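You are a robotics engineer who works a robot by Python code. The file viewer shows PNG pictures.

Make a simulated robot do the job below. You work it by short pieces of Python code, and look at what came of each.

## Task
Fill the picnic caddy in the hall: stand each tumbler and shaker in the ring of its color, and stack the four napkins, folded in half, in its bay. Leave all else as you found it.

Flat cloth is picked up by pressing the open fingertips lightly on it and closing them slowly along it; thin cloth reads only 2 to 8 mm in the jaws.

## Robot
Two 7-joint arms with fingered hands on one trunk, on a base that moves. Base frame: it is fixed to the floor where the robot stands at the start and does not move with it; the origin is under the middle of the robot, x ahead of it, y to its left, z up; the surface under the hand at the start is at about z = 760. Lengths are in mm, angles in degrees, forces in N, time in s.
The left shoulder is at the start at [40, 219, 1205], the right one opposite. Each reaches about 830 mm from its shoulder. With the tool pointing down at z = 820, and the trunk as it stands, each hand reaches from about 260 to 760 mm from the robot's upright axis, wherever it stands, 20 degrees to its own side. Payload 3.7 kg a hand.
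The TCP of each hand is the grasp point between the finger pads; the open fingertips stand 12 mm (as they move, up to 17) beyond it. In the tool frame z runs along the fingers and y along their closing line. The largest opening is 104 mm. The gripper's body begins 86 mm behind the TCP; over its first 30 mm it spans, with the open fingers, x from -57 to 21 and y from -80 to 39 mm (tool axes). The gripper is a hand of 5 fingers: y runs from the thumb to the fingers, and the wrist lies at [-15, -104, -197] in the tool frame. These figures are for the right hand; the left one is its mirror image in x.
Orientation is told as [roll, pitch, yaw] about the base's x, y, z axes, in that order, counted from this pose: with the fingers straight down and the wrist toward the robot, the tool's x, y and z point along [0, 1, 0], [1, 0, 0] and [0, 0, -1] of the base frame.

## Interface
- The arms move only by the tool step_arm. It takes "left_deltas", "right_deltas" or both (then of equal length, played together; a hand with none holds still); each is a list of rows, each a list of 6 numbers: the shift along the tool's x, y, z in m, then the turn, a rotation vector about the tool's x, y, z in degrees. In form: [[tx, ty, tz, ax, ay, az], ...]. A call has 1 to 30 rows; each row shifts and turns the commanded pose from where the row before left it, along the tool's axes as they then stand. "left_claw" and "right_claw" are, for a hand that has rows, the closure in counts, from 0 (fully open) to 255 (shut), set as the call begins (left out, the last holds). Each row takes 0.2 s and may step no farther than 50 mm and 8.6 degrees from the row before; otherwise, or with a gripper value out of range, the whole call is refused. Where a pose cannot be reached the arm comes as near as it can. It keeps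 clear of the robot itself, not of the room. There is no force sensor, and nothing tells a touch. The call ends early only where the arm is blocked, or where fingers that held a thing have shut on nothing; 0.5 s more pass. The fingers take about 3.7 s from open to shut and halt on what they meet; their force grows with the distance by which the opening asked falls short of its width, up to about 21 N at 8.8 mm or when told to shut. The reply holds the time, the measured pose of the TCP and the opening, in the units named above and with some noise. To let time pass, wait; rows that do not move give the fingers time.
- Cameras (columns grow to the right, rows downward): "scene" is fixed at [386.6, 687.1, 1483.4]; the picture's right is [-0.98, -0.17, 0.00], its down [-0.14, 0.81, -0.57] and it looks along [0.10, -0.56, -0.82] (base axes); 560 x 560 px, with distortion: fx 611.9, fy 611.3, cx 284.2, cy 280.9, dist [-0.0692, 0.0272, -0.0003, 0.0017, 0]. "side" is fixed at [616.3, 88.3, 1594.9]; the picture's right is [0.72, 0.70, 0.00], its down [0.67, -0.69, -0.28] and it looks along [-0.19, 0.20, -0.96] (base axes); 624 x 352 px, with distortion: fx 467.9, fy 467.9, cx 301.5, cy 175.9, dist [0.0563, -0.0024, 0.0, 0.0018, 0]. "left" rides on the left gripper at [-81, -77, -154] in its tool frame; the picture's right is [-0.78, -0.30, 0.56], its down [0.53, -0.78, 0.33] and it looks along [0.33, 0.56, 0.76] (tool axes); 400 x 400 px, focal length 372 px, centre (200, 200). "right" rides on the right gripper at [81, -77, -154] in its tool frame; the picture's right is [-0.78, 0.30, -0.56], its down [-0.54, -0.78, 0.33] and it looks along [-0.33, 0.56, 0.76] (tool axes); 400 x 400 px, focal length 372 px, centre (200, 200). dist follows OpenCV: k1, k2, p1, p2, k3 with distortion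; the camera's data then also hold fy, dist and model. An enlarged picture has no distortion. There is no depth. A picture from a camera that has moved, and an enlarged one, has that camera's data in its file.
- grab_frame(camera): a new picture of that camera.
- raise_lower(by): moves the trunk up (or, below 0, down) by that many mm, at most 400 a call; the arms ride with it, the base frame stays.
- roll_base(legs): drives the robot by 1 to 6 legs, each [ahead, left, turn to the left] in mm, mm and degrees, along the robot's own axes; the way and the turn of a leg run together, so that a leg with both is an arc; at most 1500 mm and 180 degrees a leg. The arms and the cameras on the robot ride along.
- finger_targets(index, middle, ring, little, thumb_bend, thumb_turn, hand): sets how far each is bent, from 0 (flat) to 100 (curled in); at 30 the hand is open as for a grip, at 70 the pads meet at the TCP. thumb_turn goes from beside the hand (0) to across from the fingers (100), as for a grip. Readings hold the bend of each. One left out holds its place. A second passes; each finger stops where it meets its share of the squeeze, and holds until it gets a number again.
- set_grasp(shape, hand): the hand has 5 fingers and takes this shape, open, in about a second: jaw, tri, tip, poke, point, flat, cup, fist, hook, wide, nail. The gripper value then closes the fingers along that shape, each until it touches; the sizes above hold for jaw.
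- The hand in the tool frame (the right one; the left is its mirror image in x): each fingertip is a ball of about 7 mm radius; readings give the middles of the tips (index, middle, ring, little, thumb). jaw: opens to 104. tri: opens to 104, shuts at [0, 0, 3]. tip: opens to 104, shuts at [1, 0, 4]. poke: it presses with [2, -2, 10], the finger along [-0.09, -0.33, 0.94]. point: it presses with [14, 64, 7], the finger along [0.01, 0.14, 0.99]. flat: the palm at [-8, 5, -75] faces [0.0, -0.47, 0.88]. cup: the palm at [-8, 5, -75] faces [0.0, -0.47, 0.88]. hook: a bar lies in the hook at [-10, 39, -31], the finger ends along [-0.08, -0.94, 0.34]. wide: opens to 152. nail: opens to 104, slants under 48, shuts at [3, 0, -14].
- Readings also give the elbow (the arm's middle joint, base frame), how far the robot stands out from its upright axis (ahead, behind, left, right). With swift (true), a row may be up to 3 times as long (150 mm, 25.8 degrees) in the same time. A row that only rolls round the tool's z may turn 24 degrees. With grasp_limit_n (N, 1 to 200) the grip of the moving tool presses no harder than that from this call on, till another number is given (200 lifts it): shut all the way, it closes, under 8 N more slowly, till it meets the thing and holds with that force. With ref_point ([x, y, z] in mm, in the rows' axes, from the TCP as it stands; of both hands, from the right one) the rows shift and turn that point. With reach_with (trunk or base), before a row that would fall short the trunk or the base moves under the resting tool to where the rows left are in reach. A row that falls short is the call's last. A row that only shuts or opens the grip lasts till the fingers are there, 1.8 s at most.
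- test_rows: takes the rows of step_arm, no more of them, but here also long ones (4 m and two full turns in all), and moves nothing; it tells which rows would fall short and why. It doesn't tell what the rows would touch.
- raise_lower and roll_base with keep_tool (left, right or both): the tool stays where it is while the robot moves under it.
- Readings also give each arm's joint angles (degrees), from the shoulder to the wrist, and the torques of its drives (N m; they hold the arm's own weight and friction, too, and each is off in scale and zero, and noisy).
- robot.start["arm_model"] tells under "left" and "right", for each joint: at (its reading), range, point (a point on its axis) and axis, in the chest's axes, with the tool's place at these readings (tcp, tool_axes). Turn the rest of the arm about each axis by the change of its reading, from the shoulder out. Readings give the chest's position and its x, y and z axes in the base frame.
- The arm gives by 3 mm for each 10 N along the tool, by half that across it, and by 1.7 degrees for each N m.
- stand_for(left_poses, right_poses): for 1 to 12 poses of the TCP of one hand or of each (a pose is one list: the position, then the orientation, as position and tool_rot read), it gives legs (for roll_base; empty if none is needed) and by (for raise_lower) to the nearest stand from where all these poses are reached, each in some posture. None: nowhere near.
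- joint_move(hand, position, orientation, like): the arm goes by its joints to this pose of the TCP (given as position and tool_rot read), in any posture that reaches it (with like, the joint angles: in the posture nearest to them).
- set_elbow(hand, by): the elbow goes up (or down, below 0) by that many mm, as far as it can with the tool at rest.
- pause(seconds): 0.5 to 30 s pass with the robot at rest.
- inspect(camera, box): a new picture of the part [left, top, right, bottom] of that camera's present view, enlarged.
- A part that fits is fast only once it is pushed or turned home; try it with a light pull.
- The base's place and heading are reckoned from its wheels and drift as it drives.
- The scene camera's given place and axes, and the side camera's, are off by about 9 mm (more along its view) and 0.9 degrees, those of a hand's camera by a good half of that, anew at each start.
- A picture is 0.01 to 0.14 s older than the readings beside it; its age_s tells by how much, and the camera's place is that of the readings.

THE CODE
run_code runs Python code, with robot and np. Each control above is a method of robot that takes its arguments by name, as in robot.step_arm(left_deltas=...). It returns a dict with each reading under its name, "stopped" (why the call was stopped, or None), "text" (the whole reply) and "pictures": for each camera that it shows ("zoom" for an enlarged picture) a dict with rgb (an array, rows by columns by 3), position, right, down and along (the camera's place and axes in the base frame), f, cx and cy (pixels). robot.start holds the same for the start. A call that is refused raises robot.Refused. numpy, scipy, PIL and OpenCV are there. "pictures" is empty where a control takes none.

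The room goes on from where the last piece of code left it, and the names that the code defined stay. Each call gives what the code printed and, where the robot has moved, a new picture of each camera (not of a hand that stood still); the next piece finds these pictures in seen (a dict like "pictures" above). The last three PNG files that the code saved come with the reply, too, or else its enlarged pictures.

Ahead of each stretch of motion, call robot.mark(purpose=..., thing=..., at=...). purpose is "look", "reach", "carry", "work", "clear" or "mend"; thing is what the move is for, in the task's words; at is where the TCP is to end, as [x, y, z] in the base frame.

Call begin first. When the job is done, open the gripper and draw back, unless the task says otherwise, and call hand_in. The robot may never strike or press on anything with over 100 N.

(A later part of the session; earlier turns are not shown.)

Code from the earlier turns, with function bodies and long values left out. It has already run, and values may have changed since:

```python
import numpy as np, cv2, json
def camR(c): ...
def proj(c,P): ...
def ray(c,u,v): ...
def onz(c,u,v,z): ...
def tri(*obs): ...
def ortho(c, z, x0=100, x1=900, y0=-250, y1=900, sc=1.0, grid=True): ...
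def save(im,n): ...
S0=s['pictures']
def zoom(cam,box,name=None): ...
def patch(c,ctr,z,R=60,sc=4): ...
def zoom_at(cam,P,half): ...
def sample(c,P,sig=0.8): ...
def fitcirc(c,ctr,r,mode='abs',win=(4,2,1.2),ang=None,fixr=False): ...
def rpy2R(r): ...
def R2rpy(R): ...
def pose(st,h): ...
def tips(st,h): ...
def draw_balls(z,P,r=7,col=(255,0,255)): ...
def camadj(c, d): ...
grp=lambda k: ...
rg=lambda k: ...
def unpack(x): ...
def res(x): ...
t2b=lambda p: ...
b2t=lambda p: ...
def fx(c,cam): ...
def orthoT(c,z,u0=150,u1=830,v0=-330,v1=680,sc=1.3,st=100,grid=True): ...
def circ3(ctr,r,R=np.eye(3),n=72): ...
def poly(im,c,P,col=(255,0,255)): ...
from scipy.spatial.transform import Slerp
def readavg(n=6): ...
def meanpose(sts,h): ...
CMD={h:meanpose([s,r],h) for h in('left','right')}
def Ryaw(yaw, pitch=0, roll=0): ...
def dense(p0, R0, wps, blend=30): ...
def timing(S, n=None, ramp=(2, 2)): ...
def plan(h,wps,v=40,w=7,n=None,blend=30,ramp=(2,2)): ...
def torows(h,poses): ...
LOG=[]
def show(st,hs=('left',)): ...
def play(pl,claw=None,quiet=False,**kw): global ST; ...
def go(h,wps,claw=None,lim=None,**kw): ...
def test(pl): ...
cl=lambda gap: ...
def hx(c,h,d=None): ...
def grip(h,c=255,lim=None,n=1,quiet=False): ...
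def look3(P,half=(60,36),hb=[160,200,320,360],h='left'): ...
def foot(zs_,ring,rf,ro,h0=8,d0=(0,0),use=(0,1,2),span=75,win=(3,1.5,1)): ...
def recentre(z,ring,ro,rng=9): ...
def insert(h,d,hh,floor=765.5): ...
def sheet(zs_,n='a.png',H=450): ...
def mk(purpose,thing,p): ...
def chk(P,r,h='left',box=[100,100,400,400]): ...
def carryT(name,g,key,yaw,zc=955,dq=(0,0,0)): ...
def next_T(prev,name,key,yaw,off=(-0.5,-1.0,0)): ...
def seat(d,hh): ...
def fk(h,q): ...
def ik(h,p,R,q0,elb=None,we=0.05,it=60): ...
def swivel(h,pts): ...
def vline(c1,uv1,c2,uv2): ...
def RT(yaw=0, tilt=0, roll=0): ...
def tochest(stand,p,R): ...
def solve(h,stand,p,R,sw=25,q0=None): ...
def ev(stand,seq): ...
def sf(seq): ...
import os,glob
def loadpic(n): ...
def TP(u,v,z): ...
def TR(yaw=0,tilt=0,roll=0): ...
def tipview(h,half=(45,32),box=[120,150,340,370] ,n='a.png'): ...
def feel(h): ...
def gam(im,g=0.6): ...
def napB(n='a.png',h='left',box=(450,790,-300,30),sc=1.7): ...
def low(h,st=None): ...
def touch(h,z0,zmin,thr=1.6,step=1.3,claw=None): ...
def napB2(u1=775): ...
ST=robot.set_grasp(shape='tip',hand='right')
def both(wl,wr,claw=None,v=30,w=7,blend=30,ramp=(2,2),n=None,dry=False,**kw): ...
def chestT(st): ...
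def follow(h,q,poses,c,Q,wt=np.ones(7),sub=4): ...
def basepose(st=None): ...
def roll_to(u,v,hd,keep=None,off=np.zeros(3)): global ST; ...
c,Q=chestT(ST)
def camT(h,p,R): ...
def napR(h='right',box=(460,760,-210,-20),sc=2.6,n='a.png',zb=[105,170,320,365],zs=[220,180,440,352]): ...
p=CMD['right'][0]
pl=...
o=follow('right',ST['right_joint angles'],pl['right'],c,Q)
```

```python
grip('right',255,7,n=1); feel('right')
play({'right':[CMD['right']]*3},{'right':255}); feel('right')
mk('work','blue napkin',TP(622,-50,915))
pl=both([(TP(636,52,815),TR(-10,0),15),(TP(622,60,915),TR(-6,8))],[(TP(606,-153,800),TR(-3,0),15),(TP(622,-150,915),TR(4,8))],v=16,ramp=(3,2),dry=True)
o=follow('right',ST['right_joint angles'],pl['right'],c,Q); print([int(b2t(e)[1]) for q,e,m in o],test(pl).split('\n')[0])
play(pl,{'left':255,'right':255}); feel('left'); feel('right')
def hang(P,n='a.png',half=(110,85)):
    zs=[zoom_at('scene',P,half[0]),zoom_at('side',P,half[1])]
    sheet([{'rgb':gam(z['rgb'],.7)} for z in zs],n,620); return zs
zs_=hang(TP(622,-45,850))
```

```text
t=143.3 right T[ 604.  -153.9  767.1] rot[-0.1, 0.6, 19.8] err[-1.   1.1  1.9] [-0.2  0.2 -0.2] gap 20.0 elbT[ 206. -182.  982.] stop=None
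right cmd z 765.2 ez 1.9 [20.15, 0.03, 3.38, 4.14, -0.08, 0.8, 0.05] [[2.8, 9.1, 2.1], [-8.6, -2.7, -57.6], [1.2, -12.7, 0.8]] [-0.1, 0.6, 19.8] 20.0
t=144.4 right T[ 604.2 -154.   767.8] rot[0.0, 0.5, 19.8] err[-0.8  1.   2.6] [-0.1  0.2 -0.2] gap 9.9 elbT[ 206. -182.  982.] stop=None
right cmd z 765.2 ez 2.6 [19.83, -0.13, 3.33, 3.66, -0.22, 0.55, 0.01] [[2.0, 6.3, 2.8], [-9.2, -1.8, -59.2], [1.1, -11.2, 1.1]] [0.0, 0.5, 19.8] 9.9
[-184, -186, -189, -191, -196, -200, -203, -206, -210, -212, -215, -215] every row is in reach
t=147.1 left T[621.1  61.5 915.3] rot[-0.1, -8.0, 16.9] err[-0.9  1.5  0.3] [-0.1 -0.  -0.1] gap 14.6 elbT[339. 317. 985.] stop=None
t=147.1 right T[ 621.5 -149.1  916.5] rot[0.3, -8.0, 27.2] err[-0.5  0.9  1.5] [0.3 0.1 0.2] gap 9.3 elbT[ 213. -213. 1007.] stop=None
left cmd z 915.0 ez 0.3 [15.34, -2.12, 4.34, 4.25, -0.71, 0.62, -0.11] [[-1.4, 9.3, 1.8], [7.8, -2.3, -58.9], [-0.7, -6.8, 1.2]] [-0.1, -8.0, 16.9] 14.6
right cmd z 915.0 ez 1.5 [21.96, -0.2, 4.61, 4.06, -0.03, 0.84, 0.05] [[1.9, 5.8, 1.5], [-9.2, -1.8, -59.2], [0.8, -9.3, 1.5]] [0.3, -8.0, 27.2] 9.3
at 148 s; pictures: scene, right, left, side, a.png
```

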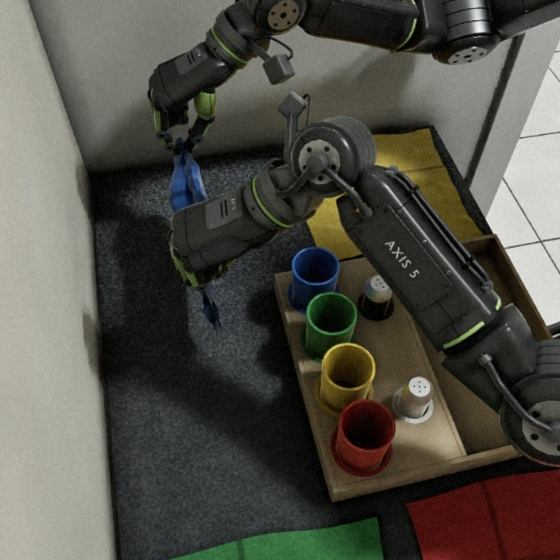

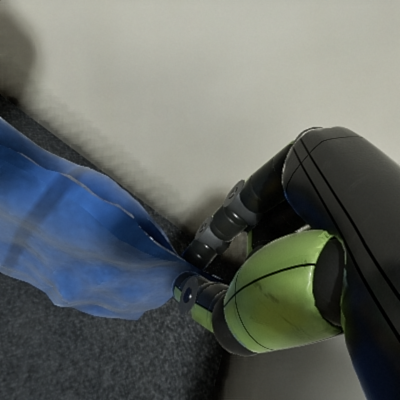

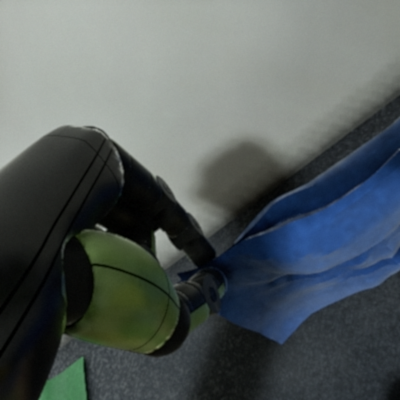

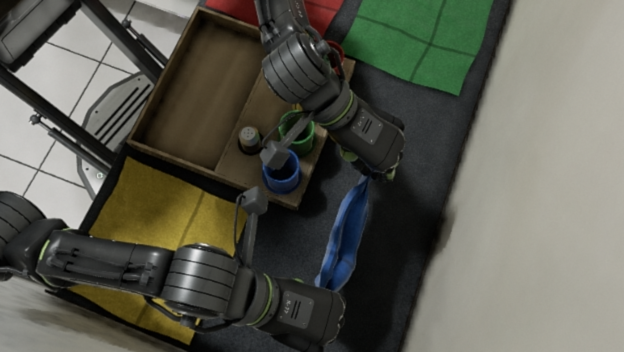

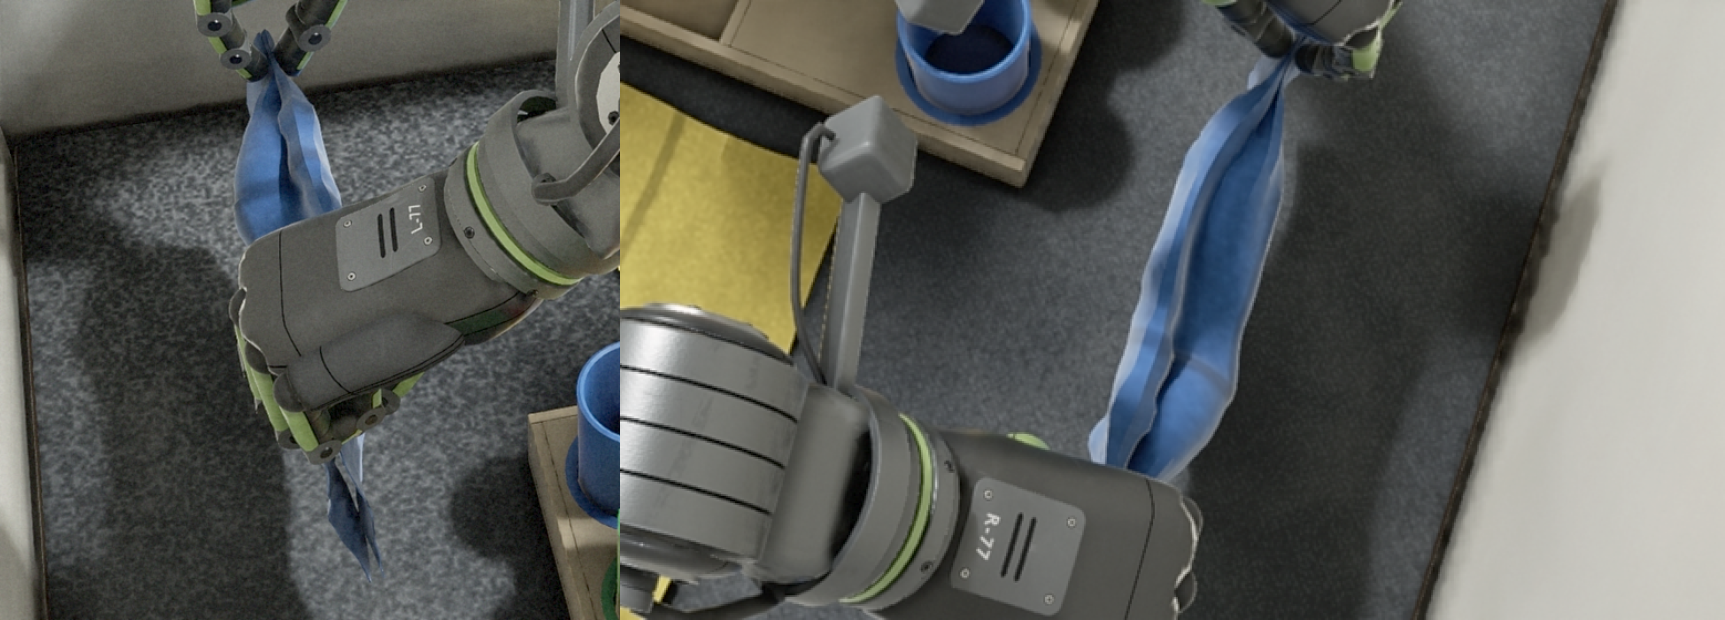

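```python
zl=hx(zoom('left',[160,120,400,360]),'left'); zr=hx(zoom('right',[0,100,260,360]),'right')
sheet([{'rgb':gam(z['rgb'],.6)} for z in (zl,zr)],'a.png',820)
z1=fx(zoom('scene',[135,110,240,215]),'scene'); z2=fx(zoom('scene',[160,250,255,345]),'scene')
sheet([{'rgb':gam(z['rgb'],.6)} for z in (z1,z2)],'b.png',820)
```

```text
at 148 s; pictures: a.png, b.png
```

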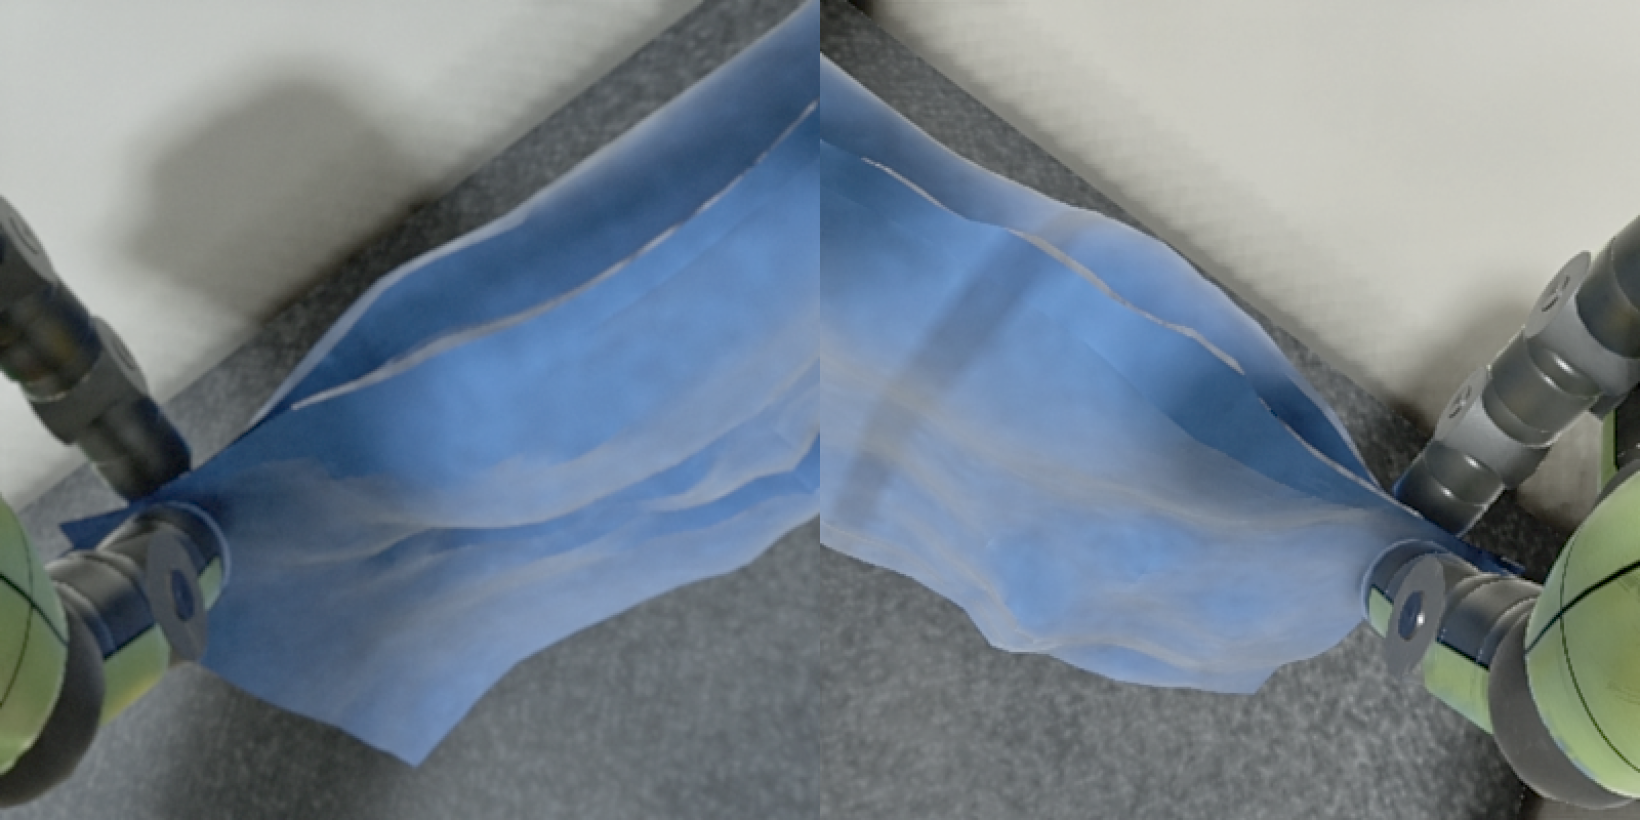

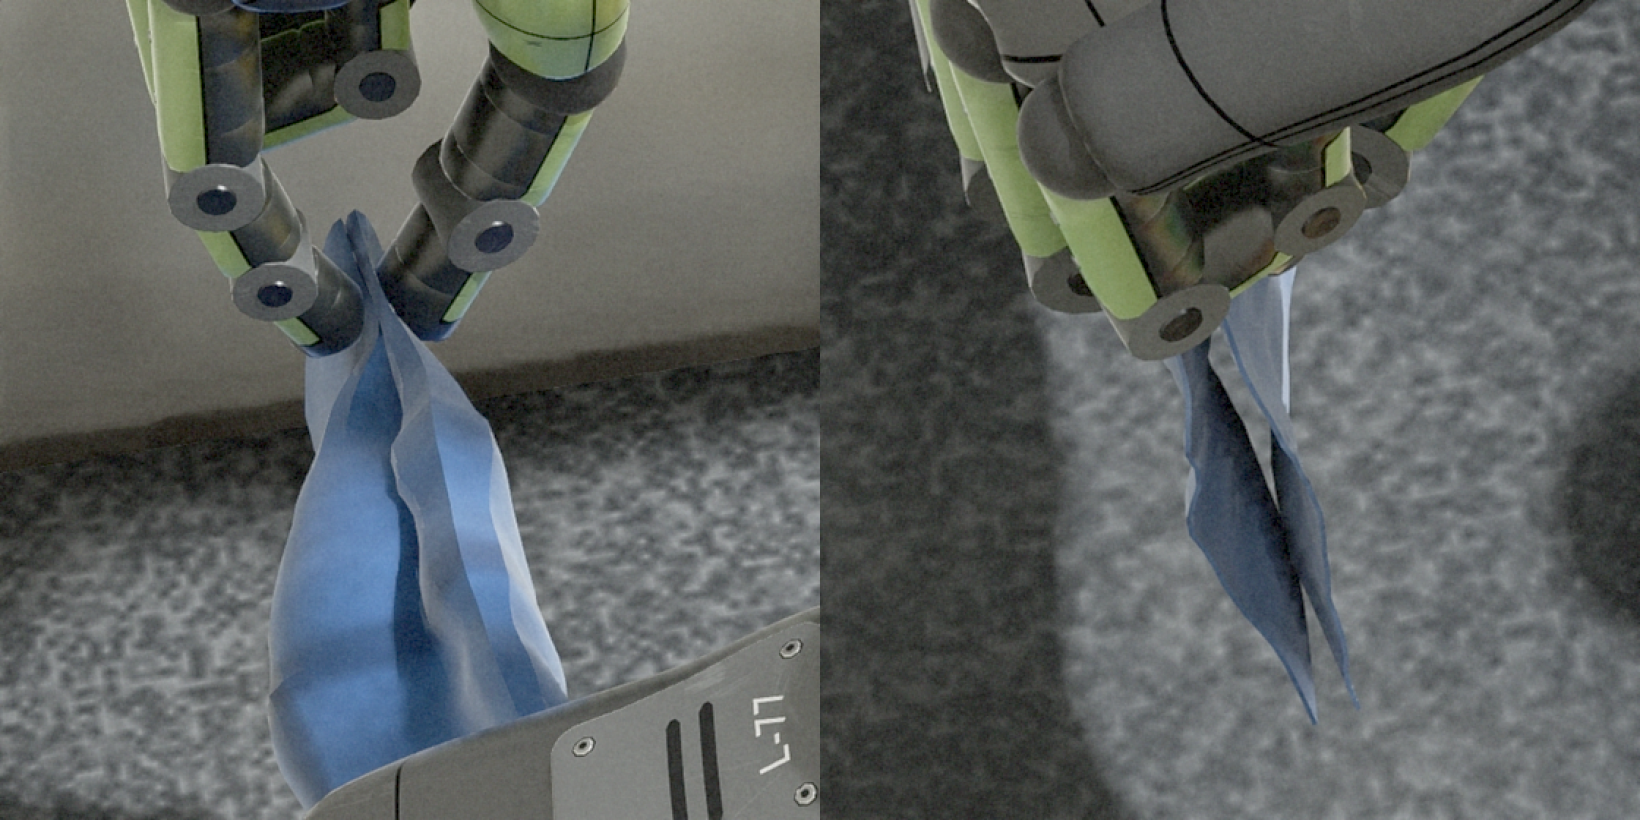

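```python
def pair(u,v,z,sep,tilt,spl=5,yaw=0):
    a=np.radians(yaw); e=np.array([-np.sin(a),np.cos(a),0])*sep/2
    return (t2b(np.array([u,v,z])+e),TR(yaw-spl,tilt)),(t2b(np.array([u,v,z])-e),TR(yaw+spl,tilt))
def pairplan(ws,v=30,w=7,blend=30,ramp=(2,2),n=None):
    # ws: list of (u,v,z,sep,tilt[,spl,yaw]); both hands share one timing
    L=[pair(*x) for x in ws]
    a,ra=dense(*CMD['left'],[x[0] for x in L],blend); b,rb=dense(*CMD['right'],[x[1] for x in L],blend)
    st_=lambda p,r:np.maximum(np.linalg.norm(np.diff(p,axis=0),axis=1)/v,np.degrees((r[:-1].inv()*r[1:]).magnitude())/w)
    cs=np.r_[0,np.cumsum(np.maximum(st_(a,ra),st_(b,rb))+1e-9)]; fr=np.clip(timing(cs[-1],n,ramp)*cs[-1],0,cs[-1])
    f=lambda p,r:list(zip(np.stack([np.interp(fr,cs,p[:,i]) for i in range(3)],1),Slerp(cs,r)(fr).as_matrix()))
    return {'left':f(a,ra),'right':f(b,rb)}
def vet(pl):
    c,Q=chestT(ST)
    for h in pl:
        o=follow(h,ST[h+'_joint angles'],pl[h],c,Q); E=np.array([b2t(e) for q,e,m in o]); M=np.array([m for q,e,m in o])
        print(h,'elbow v',E[:,1].round().astype(int).tolist(),'end',E[-1].round(),'minz',E[:,2].min().round(),'margin %.0f j%d'%(M.min(),M.min(0).argmin()+1))
    if len(pl)==2: print('sep',[round(float(np.linalg.norm(a[0]-b[0])),1) for a,b in zip(pl['left'],pl['right'])],'cam',min(np.linalg.norm(camT('left',*a)-camT('right',*b)) for a,b in zip(pl['left'],pl['right'])).round())
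    t=test(pl).split('\n'); print([l for l in t if 'fingertips at' not in l]); return t[0].startswith('every')
pl=pairplan([(618,30,965,214,15),(590,150,1000,215,20)],v=26,blend=50,ramp=(3,3))
assert vet(pl)
mk('carry','blue napkin',TP(590,150,1000))
play(pl,{'left':255,'right':255})
zs_=hang(TP(590,150,940),half=(130,100))
```

```text
left elbow v [318, 327, 342, 359, 377, 396, 415, 436, 456, 473, 484, 489] end [291. 489. 985.] minz 977.0 margin 20 j4
right elbow v [-214, -212, -207, -201, -193, -184, -173, -162, -151, -140, -134, -131] end [ 231. -131.  984.] minz 984.0 margin 24 j2
sep [210.4, 211.4, 213.0, 213.6, 213.8, 214.0, 214.0, 214.2, 214.5, 214.8, 214.9, 215.0] cam 66.0
['every row is in reach']
t=151.2 left T[ 589.4  258.9 1000.2] rot[0.1, -20.0, 18.1] err[-0.6  1.4  0.2] [0.1 0.  0.1] gap 14.6 elbT[294. 497. 992.] stop=None
t=151.2 right T[ 588.9   42.9 1000.9] rot[0.1, -20.1, 28.2] err[-1.1  0.4  0.9] [ 0.1 -0.   0.2] gap 9.3 elbT[ 240. -170. 1011.] stop=None
at 151 s; pictures: scene, right, left, side, a.png
```

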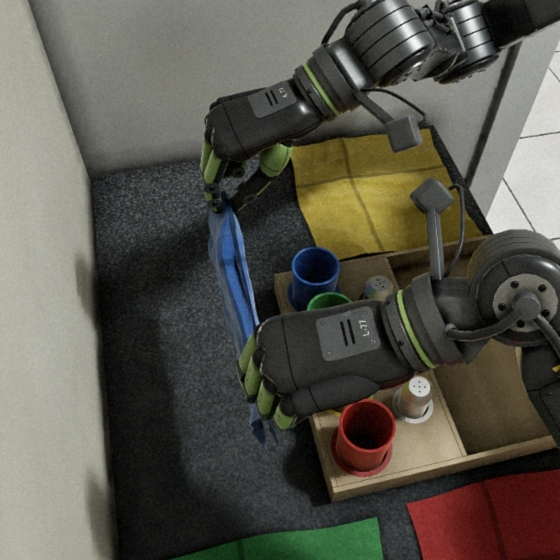

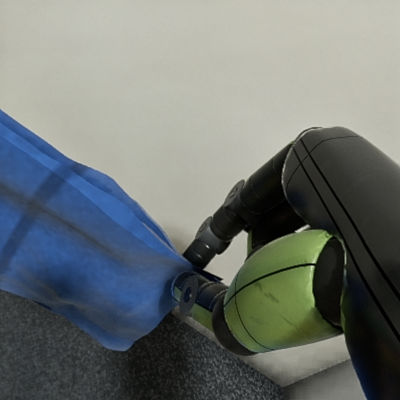

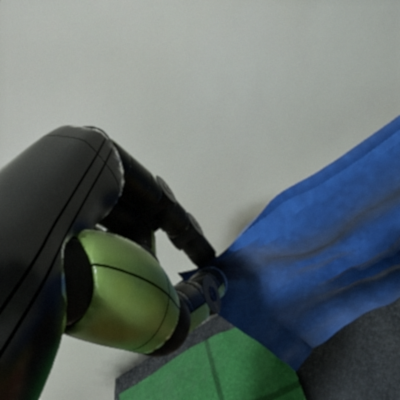

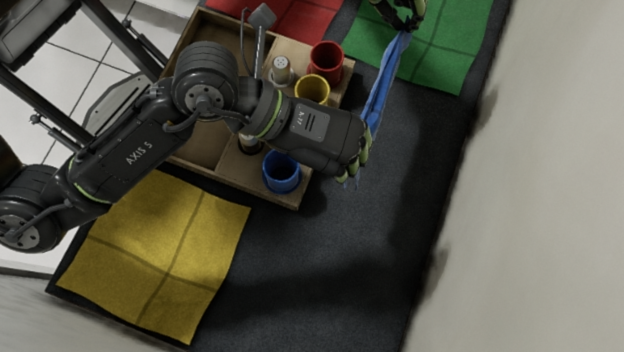

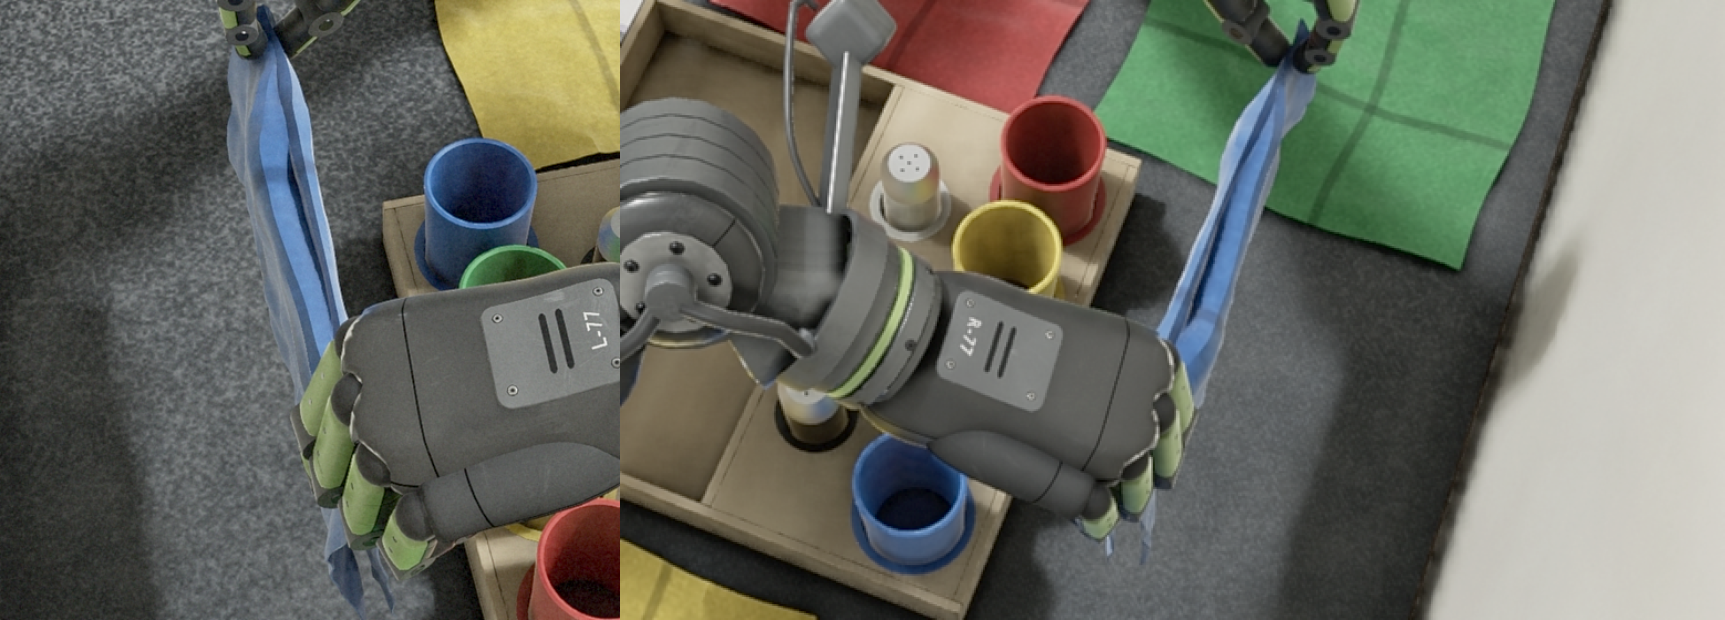

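```python
k=620/560.
c_sc=fx(zs_[0],'scene'); print(b2t(tri((c_sc,392/k,610/k),(hx(seen['left'],'left'),300,374))[0]).round(), tri((c_sc,392/k,610/k),(hx(seen['left'],'left'),300,374))[1])
mk('carry','blue napkin',TP(440,150,1000))
b,h0=basepose(); bt=b2t(b)
roll_to(-132,bt[1],h0-23)
for h in('left','right'): print(h,swivel(h,fk(h,ST[h+'_joint angles'])[2]))
pl=pairplan([(352,152,990,216,20),(352,152,882,216,20),(310,152,866,216,20),(228,152,783,216,22)],v=26,blend=25); vet(pl)
```

```text
[581. 271. 887.] [2.5, 2.5]
leg [-149.5  -37.6    0. ] base T [-134.2  146.6    0. ] -14.0 None
t=153.3 left T[ 434.3  260.5 1000.2] rot[0.1, -20.0, 18.1] err[0. 0. 0.] [0. 0. 0.] gap 14.6 elbT[139. 498. 992.] stop=None
t=153.3 right T[ 433.9   44.2 1001. ] rot[0.1, -20.1, 28.2] err[0. 0. 0.] [0. 0. 0.] gap 9.3 elbT[  85. -169. 1011.] stop=None
left 44.64894775542812
right 39.5663338952518
left elbow v [501, 506, 513, 519, 526, 530, 532, 534, 539, 543, 545, 547, 547, 547, 546] end [-79. 546. 962.] minz 959.0 margin 5 j4
right elbow v [-170, -175, -182, -187, -191, -192, -193, -194, -199, -203, -206, -209, -211, -212, -212] end [-128. -212.  918.] minz 918.0 margin 27 j4
sep [216.3, 216.2, 216.1, 216.0, 216.0, 216.0, 216.0, 216.0, 216.0, 216.0, 216.0, 216.0, 216.0, 216.0, 216.0] cam 76.0
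['every row is in reach']
at 154 s; pictures: scene, right, left, side
```

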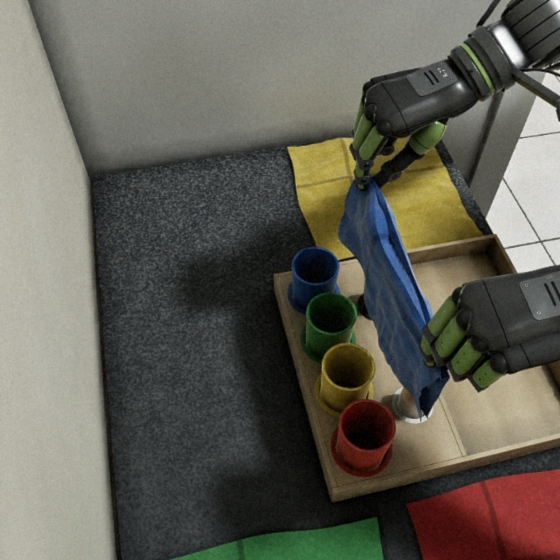

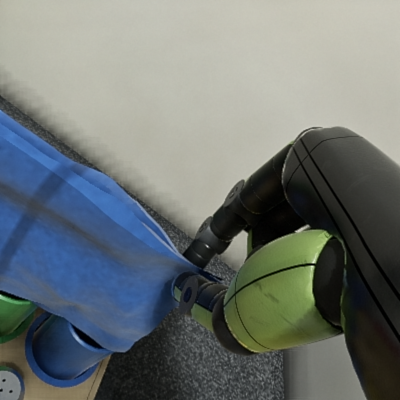

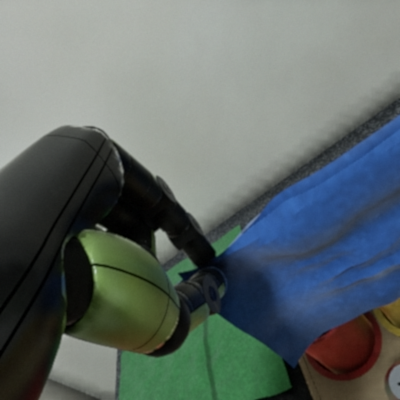

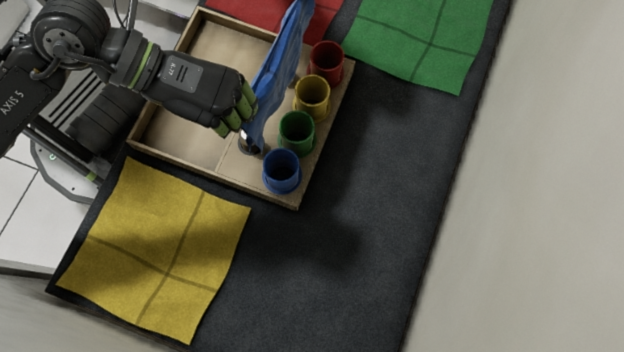

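```python
def elbow(h,by):
    global ST
    ST=robot.set_elbow(hand=h,by=float(by)); LOG.append(ST); show(ST,[h]); print(h,'swivel',round(swivel(h,fk(h,ST[h+'_joint angles'])[2])),ST[h+'_joint angles'])
mk('carry','blue napkin',TP(352,152,895))
elbow('left',-50); elbow('right',-45)
pl=pairplan([(352,152,990,217,20),(352,152,893,217,20)],v=24,blend=40,ramp=(3,3)); assert vet(pl)
play(pl,{'left':255,'right':255})
zs_=hang(TP(340,150,830),half=(140,100))
```

```text
t=155.8 left T[ 434.4  260.6 1000.2] rot[0.1, -20.0, 18.0] err[0.  0.1 0. ] [-0.  -0.  -0.1] gap 14.6 elbT[119. 438. 947.] stop=None
left swivel 28 [23.6, 24.5, -11.8, 124.5, 6.1, -89.0, 28.1]
t=157.3 right T[ 434.4   43.7 1000.6] rot[0.0, -20.3, 28.2] err[ 0.6 -0.5 -0.4] [ 0.  -0.2 -0. ] gap 9.3 elbT[ 60. -84. 967.] stop=None
right swivel 13 [37.4, -6.3, -30.3, 98.3, 0.0, -77.6, 16.0]
left elbow v [440, 443, 446, 451, 458, 464, 468, 471, 472, 472] end [ -4. 472. 917.] minz 917.0 margin 6 j4
right elbow v [-84, -85, -87, -89, -92, -96, -99, -101, -102, -102] end [ -44. -102.  906.] minz 906.0 margin 17 j2
sep [216.4, 216.5, 216.6, 216.8, 217.0, 217.0, 217.0, 217.0, 217.0, 217.0] cam 77.0
['every row is in reach']
t=159.9 left T[352.  260.3 892.3] rot[-0.1, -20.0, 18.2] err[-0.  -0.2 -0.7] [-0.1 -0.   0.2] gap 14.7 elbT[ -4. 471. 916.] stop=None
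t=159.9 right T[352.6  43.3 892.7] rot[0.0, -20.1, 27.9] err[ 0.6 -0.2 -0.3] [ 0.  -0.1 -0.1] gap 9.3 elbT[ -12. -173.  936.] stop=None
at 160 s; pictures: scene, right, left, side, a.png
```

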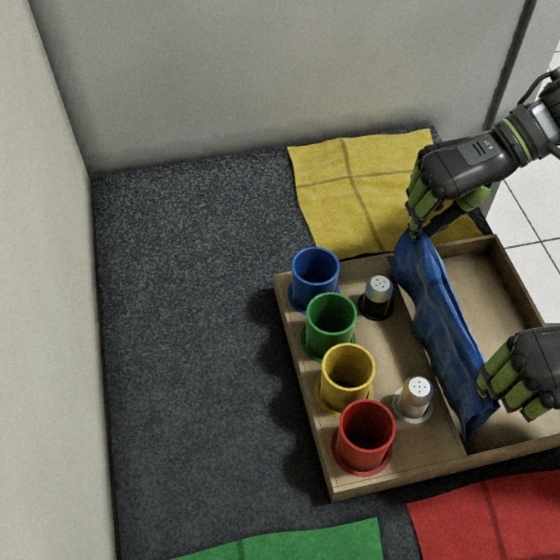

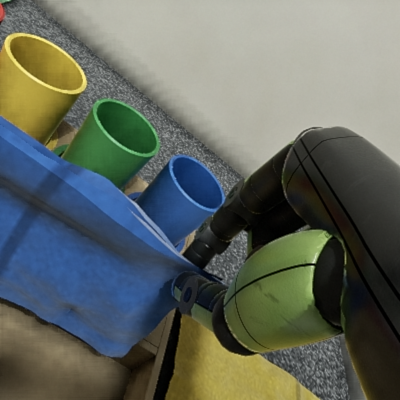

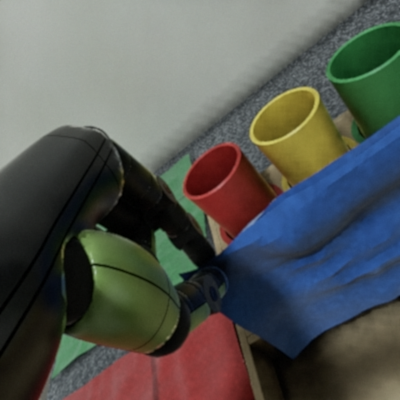

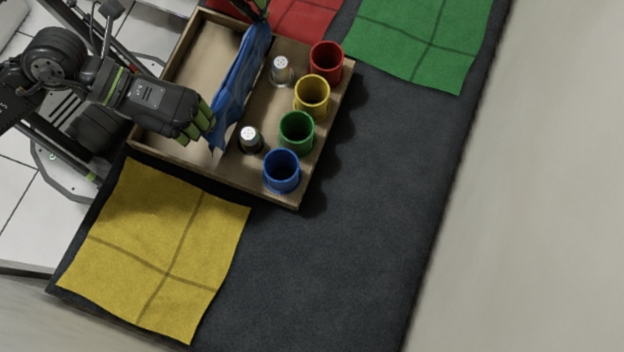

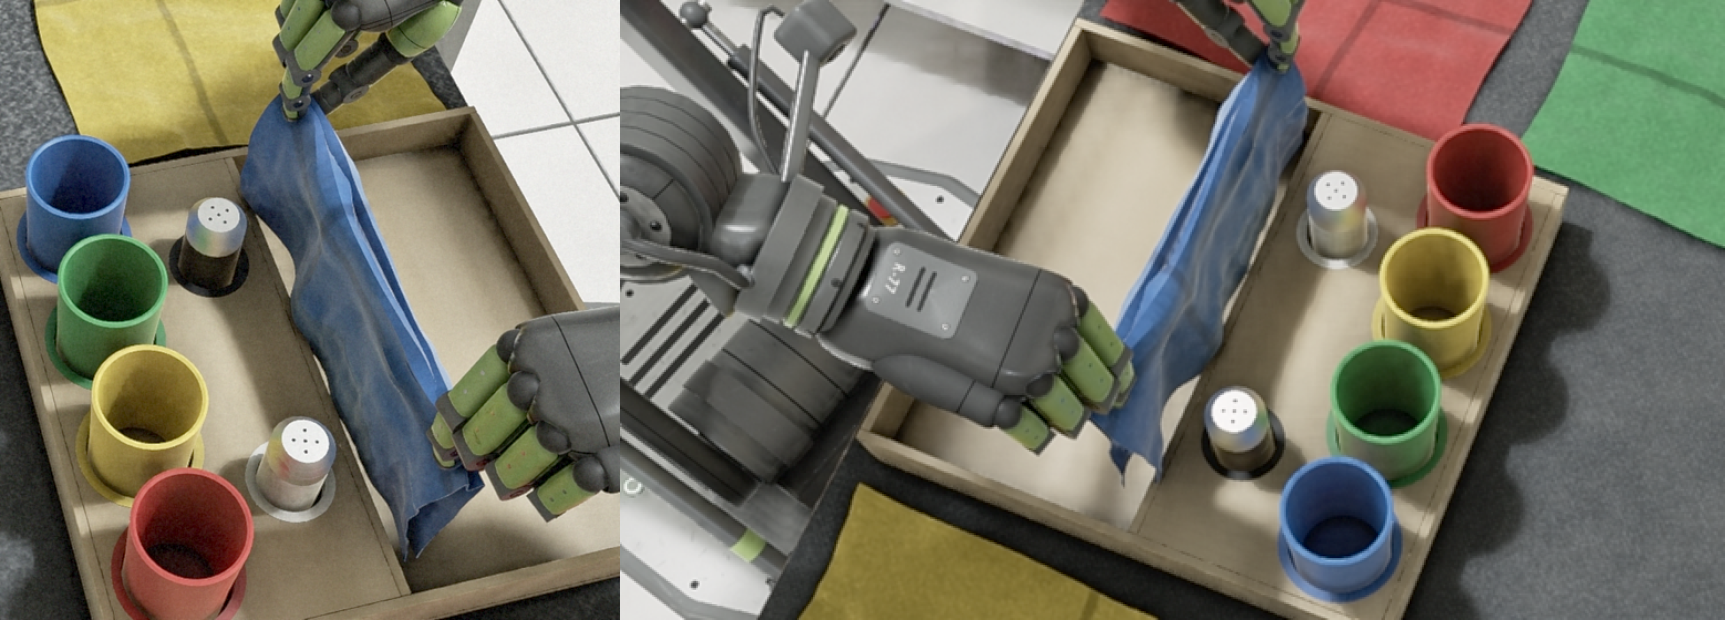

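```python
def laypath(zf=0,L=113,ue=244,sep=216,v=152,u0=352):
    z0=769+zf+L
    return [(u0-1,v,z0-3,sep,20),(u0-23,v,z0-13,sep,19),(u0-64,v,z0-50,sep,16),(ue+10,v,800+zf,sep,13),(ue,v,785+zf,sep,12)]
pl=pairplan(laypath(),v=11,blend=15,ramp=(2,2)); assert vet(pl)
mk('carry','blue napkin',TP(244,152,785))
play(pl,{'left':255,'right':255}); feel('left'); feel('right')
def bay(n='a.png',z=772):
    za=fx(zoom('scene',[360,215,560,490]),'scene'); zc=fx(zoom('side',[110,0,310,190]),'side')
    save(np.hstack([gam(orthoT(q,z,170,400,-25,330,2.3,50),.7) for q in (za,zc)]),n); return za,zc
bay()
```

```text
left elbow v [472, 473, 474, 476, 477, 478, 479, 480, 481, 482, 483, 483, 484, 484, 484, 484] end [-113.  484.  929.] minz 916.0 margin 11 j4
right elbow v [-173, -173, -175, -176, -178, -179, -180, -181, -183, -184, -185, -186, -186, -187, -188, -188] end [-103. -188.  910.] minz 910.0 margin 29 j4
sep [216.8, 216.3, 216.0, 216.0, 216.0, 216.0, 216.0, 216.0, 216.0, 216.0, 216.0, 216.0, 216.0, 216.0, 216.0, 216.0] cam 73.0
['every row is in reach']
t=164.5 left T[244.4 260.1 785.1] rot[0.0, -12.0, 18.1] err[0.4 0.1 0.1] [-0.   0.   0.1] gap 14.7 elbT[-115.  480.  927.] stop=None
t=164.5 right T[244.5  44.1 784.7] rot[0.3, -12.1, 27.9] err[ 0.5  0.1 -0.3] [ 0.3  0.  -0. ] gap 9.3 elbT[-105. -187.  911.] stop=None
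left cmd z 785.0 ez 0.1 [1.13, 1.74, 2.6, 5.93, -0.71, 0.61, -0.08] [[-1.4, 9.3, 1.8], [7.8, -2.3, -58.9], [-0.7, -6.8, 1.2]] [0.0, -12.0, 18.1] 14.7
right cmd z 785.0 ez -0.3 [9.04, -1.46, 3.47, 4.73, -0.72, 0.59, 0.05] [[1.9, 5.8, 1.5], [-9.2, -1.8, -59.2], [0.8, -9.3, 1.5]] [0.3, -12.1, 27.9] 9.3
at 164 s; pictures: scene, right, left, side, a.png
```

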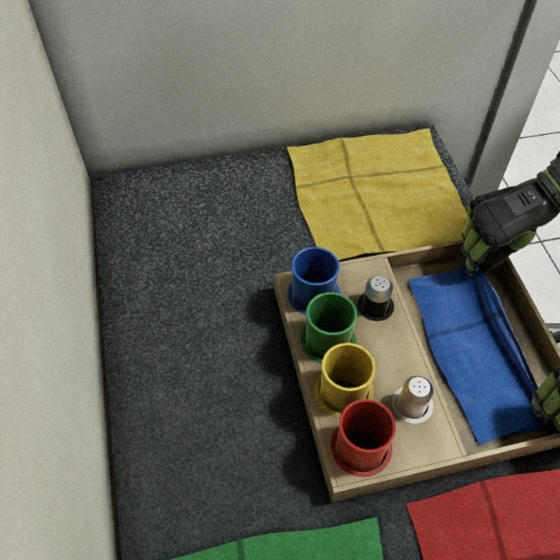

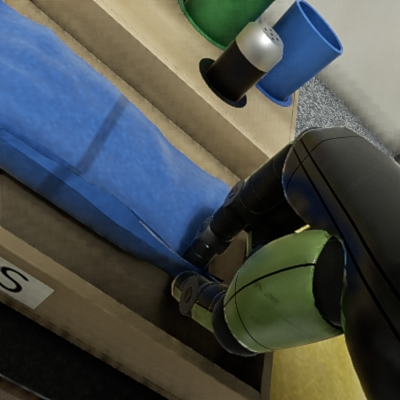

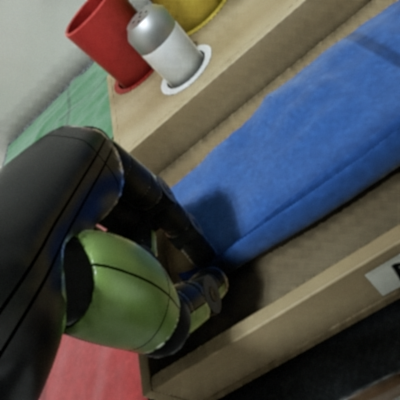

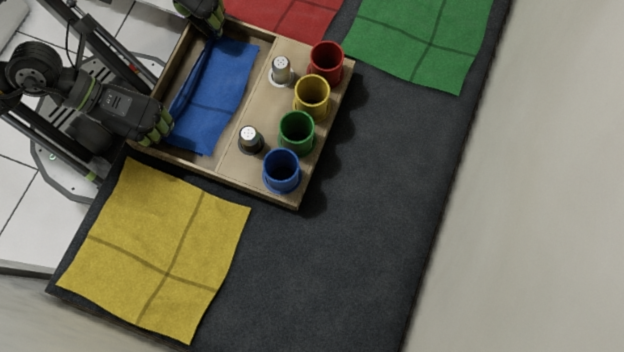

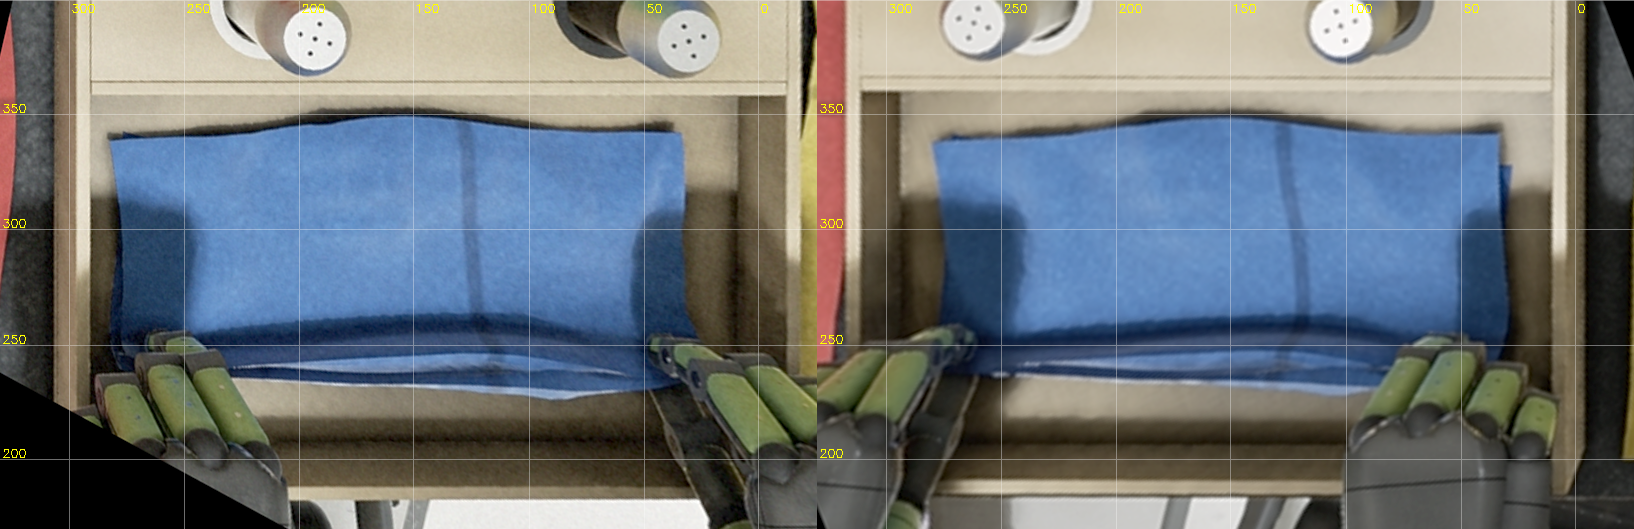

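```python
mk('clear','blue napkin',TP(240,152,850))
pl=pairplan([(242,152,786,218,12)],n=3,ramp=(0,0))
play(pl,{'left':cl(26),'right':cl(26)},grasp_limit_n=200); feel('left'); feel('right')
bay(); zl=zoom('left',[120,150,370,400]); zr=zoom('right',[30,150,280,400]); sheet([{'rgb':gam(z['rgb'],.6)} for z in (zl,zr)],'b.png',600)
```

```text
t=166.0 left T[242.6 260.8 786.3] rot[0.0, -12.0, 18.2] err[ 0.6 -0.2  0.3] [ 0.  -0.   0.2] gap 25.9 elbT[-114.  485.  929.] stop=None
t=166.0 right T[242.9  43.5 785.8] rot[0.3, -12.0, 27.9] err[ 0.9  0.5 -0.2] [ 0.3  0.1 -0. ] gap 25.4 elbT[-106. -188.  911.] stop=None
left cmd z 786.0 ez 0.3 [-0.09, 2.13, 2.14, 5.84, -0.55, 0.43, -0.09] [[0.7, 20.1, 4.2], [9.4, -2.0, -47.2], [-0.5, -20.8, 3.5]] [0.0, -12.0, 18.2] 25.9
right cmd z 786.0 ez -0.2 [8.92, -0.95, 3.47, 4.91, -0.62, 0.67, 0.04] [[-0.2, 19.8, 4.4], [-8.4, -3.8, -47.9], [-0.2, -21.9, 2.6]] [0.3, -12.0, 27.9] 25.4
at 167 s; pictures: scene, right, left, side, a.png, b.png
```

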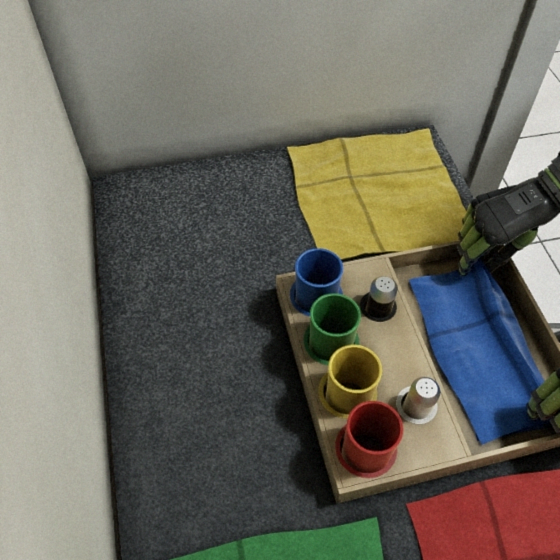

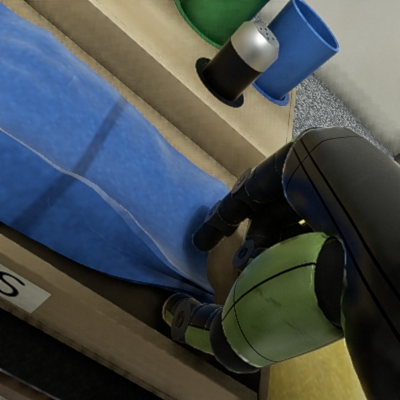

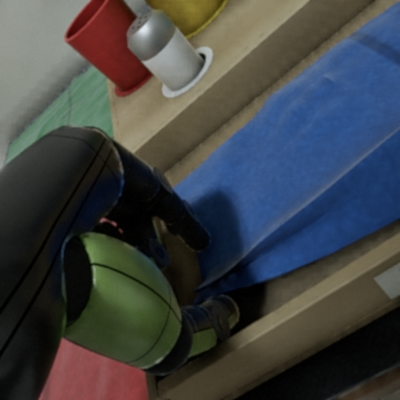

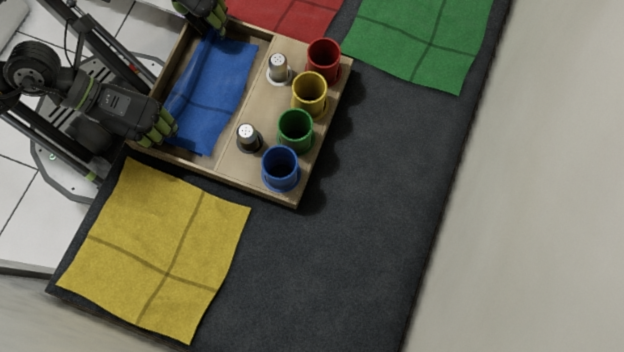

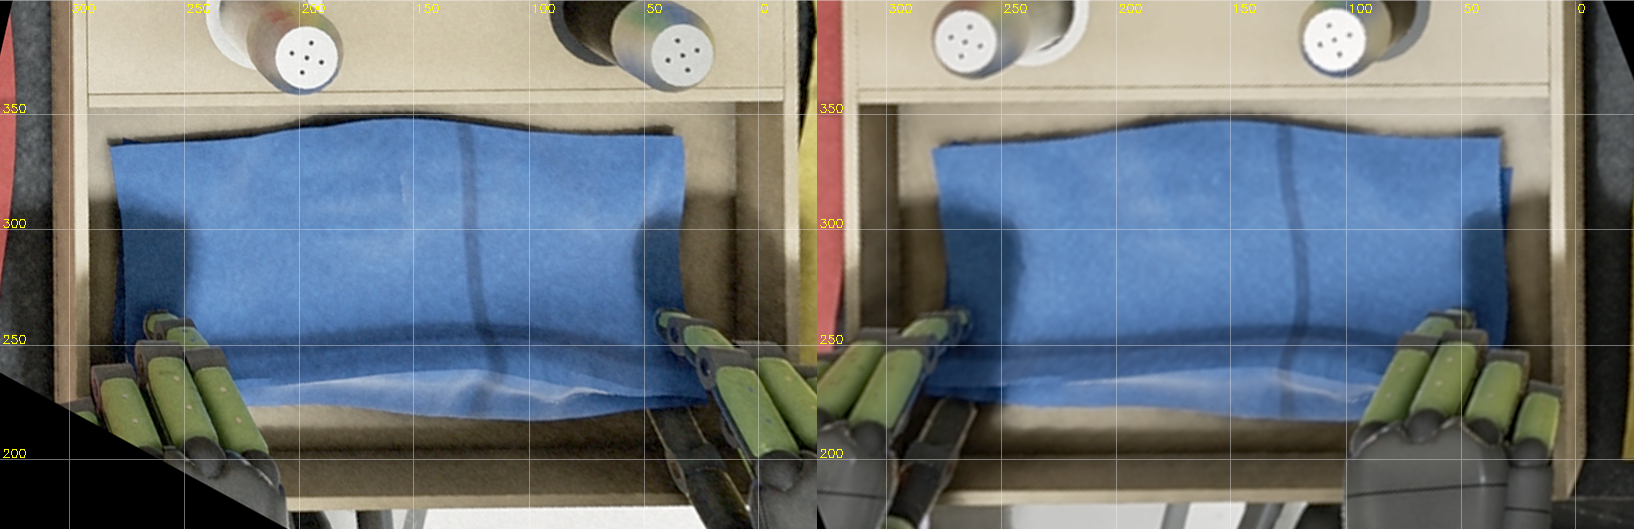

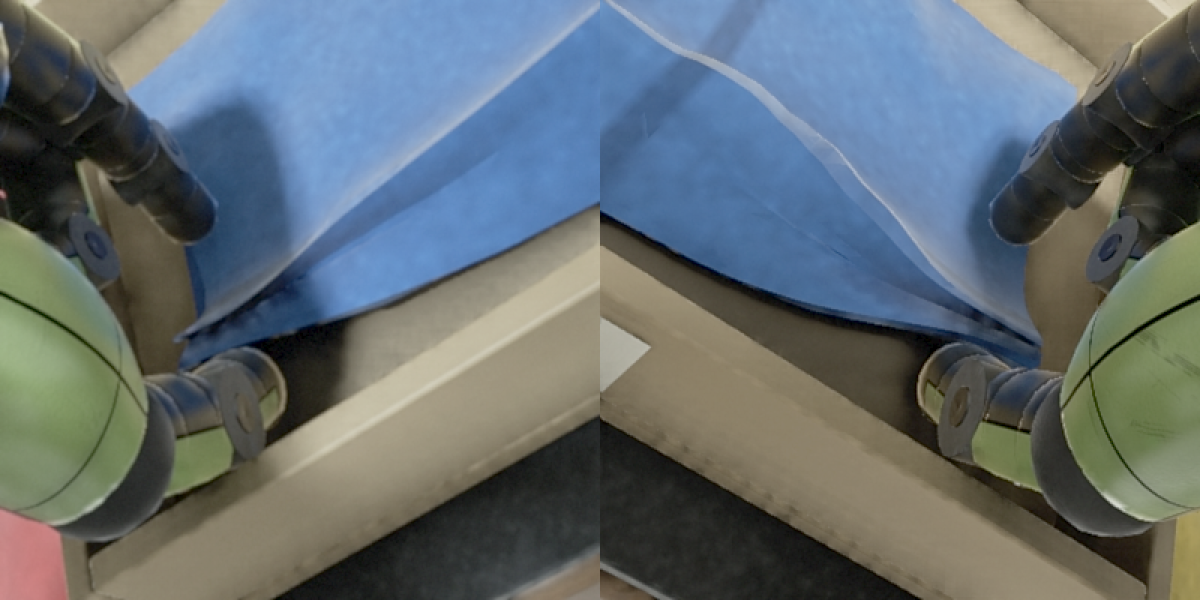

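```python
fs=sorted(os.listdir('pics')); rn=[f[:-4] for f in fs if f.endswith('right.png')]
for n in rn:
    c_=loadpic(n); 
    if abs(b2t(c_['position'])[0]-435)<25 and c_['position'][2]>990 and c_['position'][2]<1030: print(n,b2t(c_['position']).round()); cw=hx(c_,'right')
print('wall corner',vline(fx(S0['scene'],'scene'),(60,90),cw,(398,62)),'table corner',b2t(onz(cw,315,109,759)).round())
def spheres(h,p,R):
    sg=1 if h=='right' else -1
    L=[([81,-77,-154],22),([55,-85,-165],10),([-15,-104,-197],56),([-18,-60,-135],45),([-18,-5,-95],40),([0,0,-20],25)]
    return [(p+R@(np.array(a,float)*[sg,1,1]),r) for a,r in L]
def handgap(a,b): return min(np.linalg.norm(x-y)-r1-r2 for x,r1 in spheres('left',*a) for y,r2 in spheres('right',*b))
def wallgap(p,R):
    L=[([-45,25,-45],9),([-49,10,-80],10),([-49,-20,-110],10),([-15,-104,-197],66)]
    return min(b2t(p+R@np.array(a,float))[1]-r for a,r in L)+288
print('blue pinch gap was',handgap((TP(641,49,797),TR(-11)),(TP(604,-154,768),TR(-3))).round())
print(b2t(TR(0,0,-15)@[0,0,-1]).round(2))
for lv,lz,ly,ro in [(-13,790,-12,-15),(-15,795,-12,-14),(-15,800,-15,-12),(-20,795,-15,-16)]:
    a=(TP(322,lv,lz),TR(ly)); b=(TP(318,lv-218,768),TR(0,0,ro)); print(lv,lz,ly,ro,handgap(a,b).round(),wallgap(*b).round())
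p,R=CMD['left']; q,Q_=CMD['right']
pl=both([(p+t2b([0,8,40]),None,20),(TP(300,60,838),TR(-3,4),60),(TP(323,-43,830),TR(-3,-1),25),(TP(323,-43,780),None)],
        [(q+t2b([0,-8,40]),None,20),(TP(240,-150,840),TR(3,8),40),(TP(240,-175,830),TR(0,6))],v=30,dry=True)
vet(pl); print([int(handgap(a,b)) for a,b in zip(pl['left'],pl['right'])])
```

```text
287_right [ 441.    6. 1019.]
wall corner [ 778. -307.    0.] table corner [ 761. -287.  759.]
blue pinch gap was 19.0
[0.   0.26 0.97]
-13 790 -12 -15 18.0 16.0
-15 795 -12 -14 21.0 13.0
-15 800 -15 -12 29.0 11.0
-20 795 -15 -16 25.0 10.0
left elbow v [488, 492, 468, 438, 409, 381, 353, 327, 301, 277, 255, 233, 211, 203, 206, 207] end [ 46. 207. 934.] minz 889.0 margin 3 j2
right elbow v [-189, -192, -198, -210, -223, -237, -249, -262, -274, -286, -297, -307, -316, -323, -327, -328] end [-144. -328. 1007.] minz 911.0 margin 20 j4
sep [220.9, 226.4, 211.6, 200.5, 191.8, 183.4, 175.5, 168.1, 161.1, 154.6, 148.5, 143.0, 138.3, 143.3, 157.6, 163.7] cam 51.0
['every row is in reach']
[34, 40, 25, 14, 9, 7, 9, 14, 23, 32, 32, 23, 16, 7, 11, 14]
at 167 s; pictures: scene, side
```

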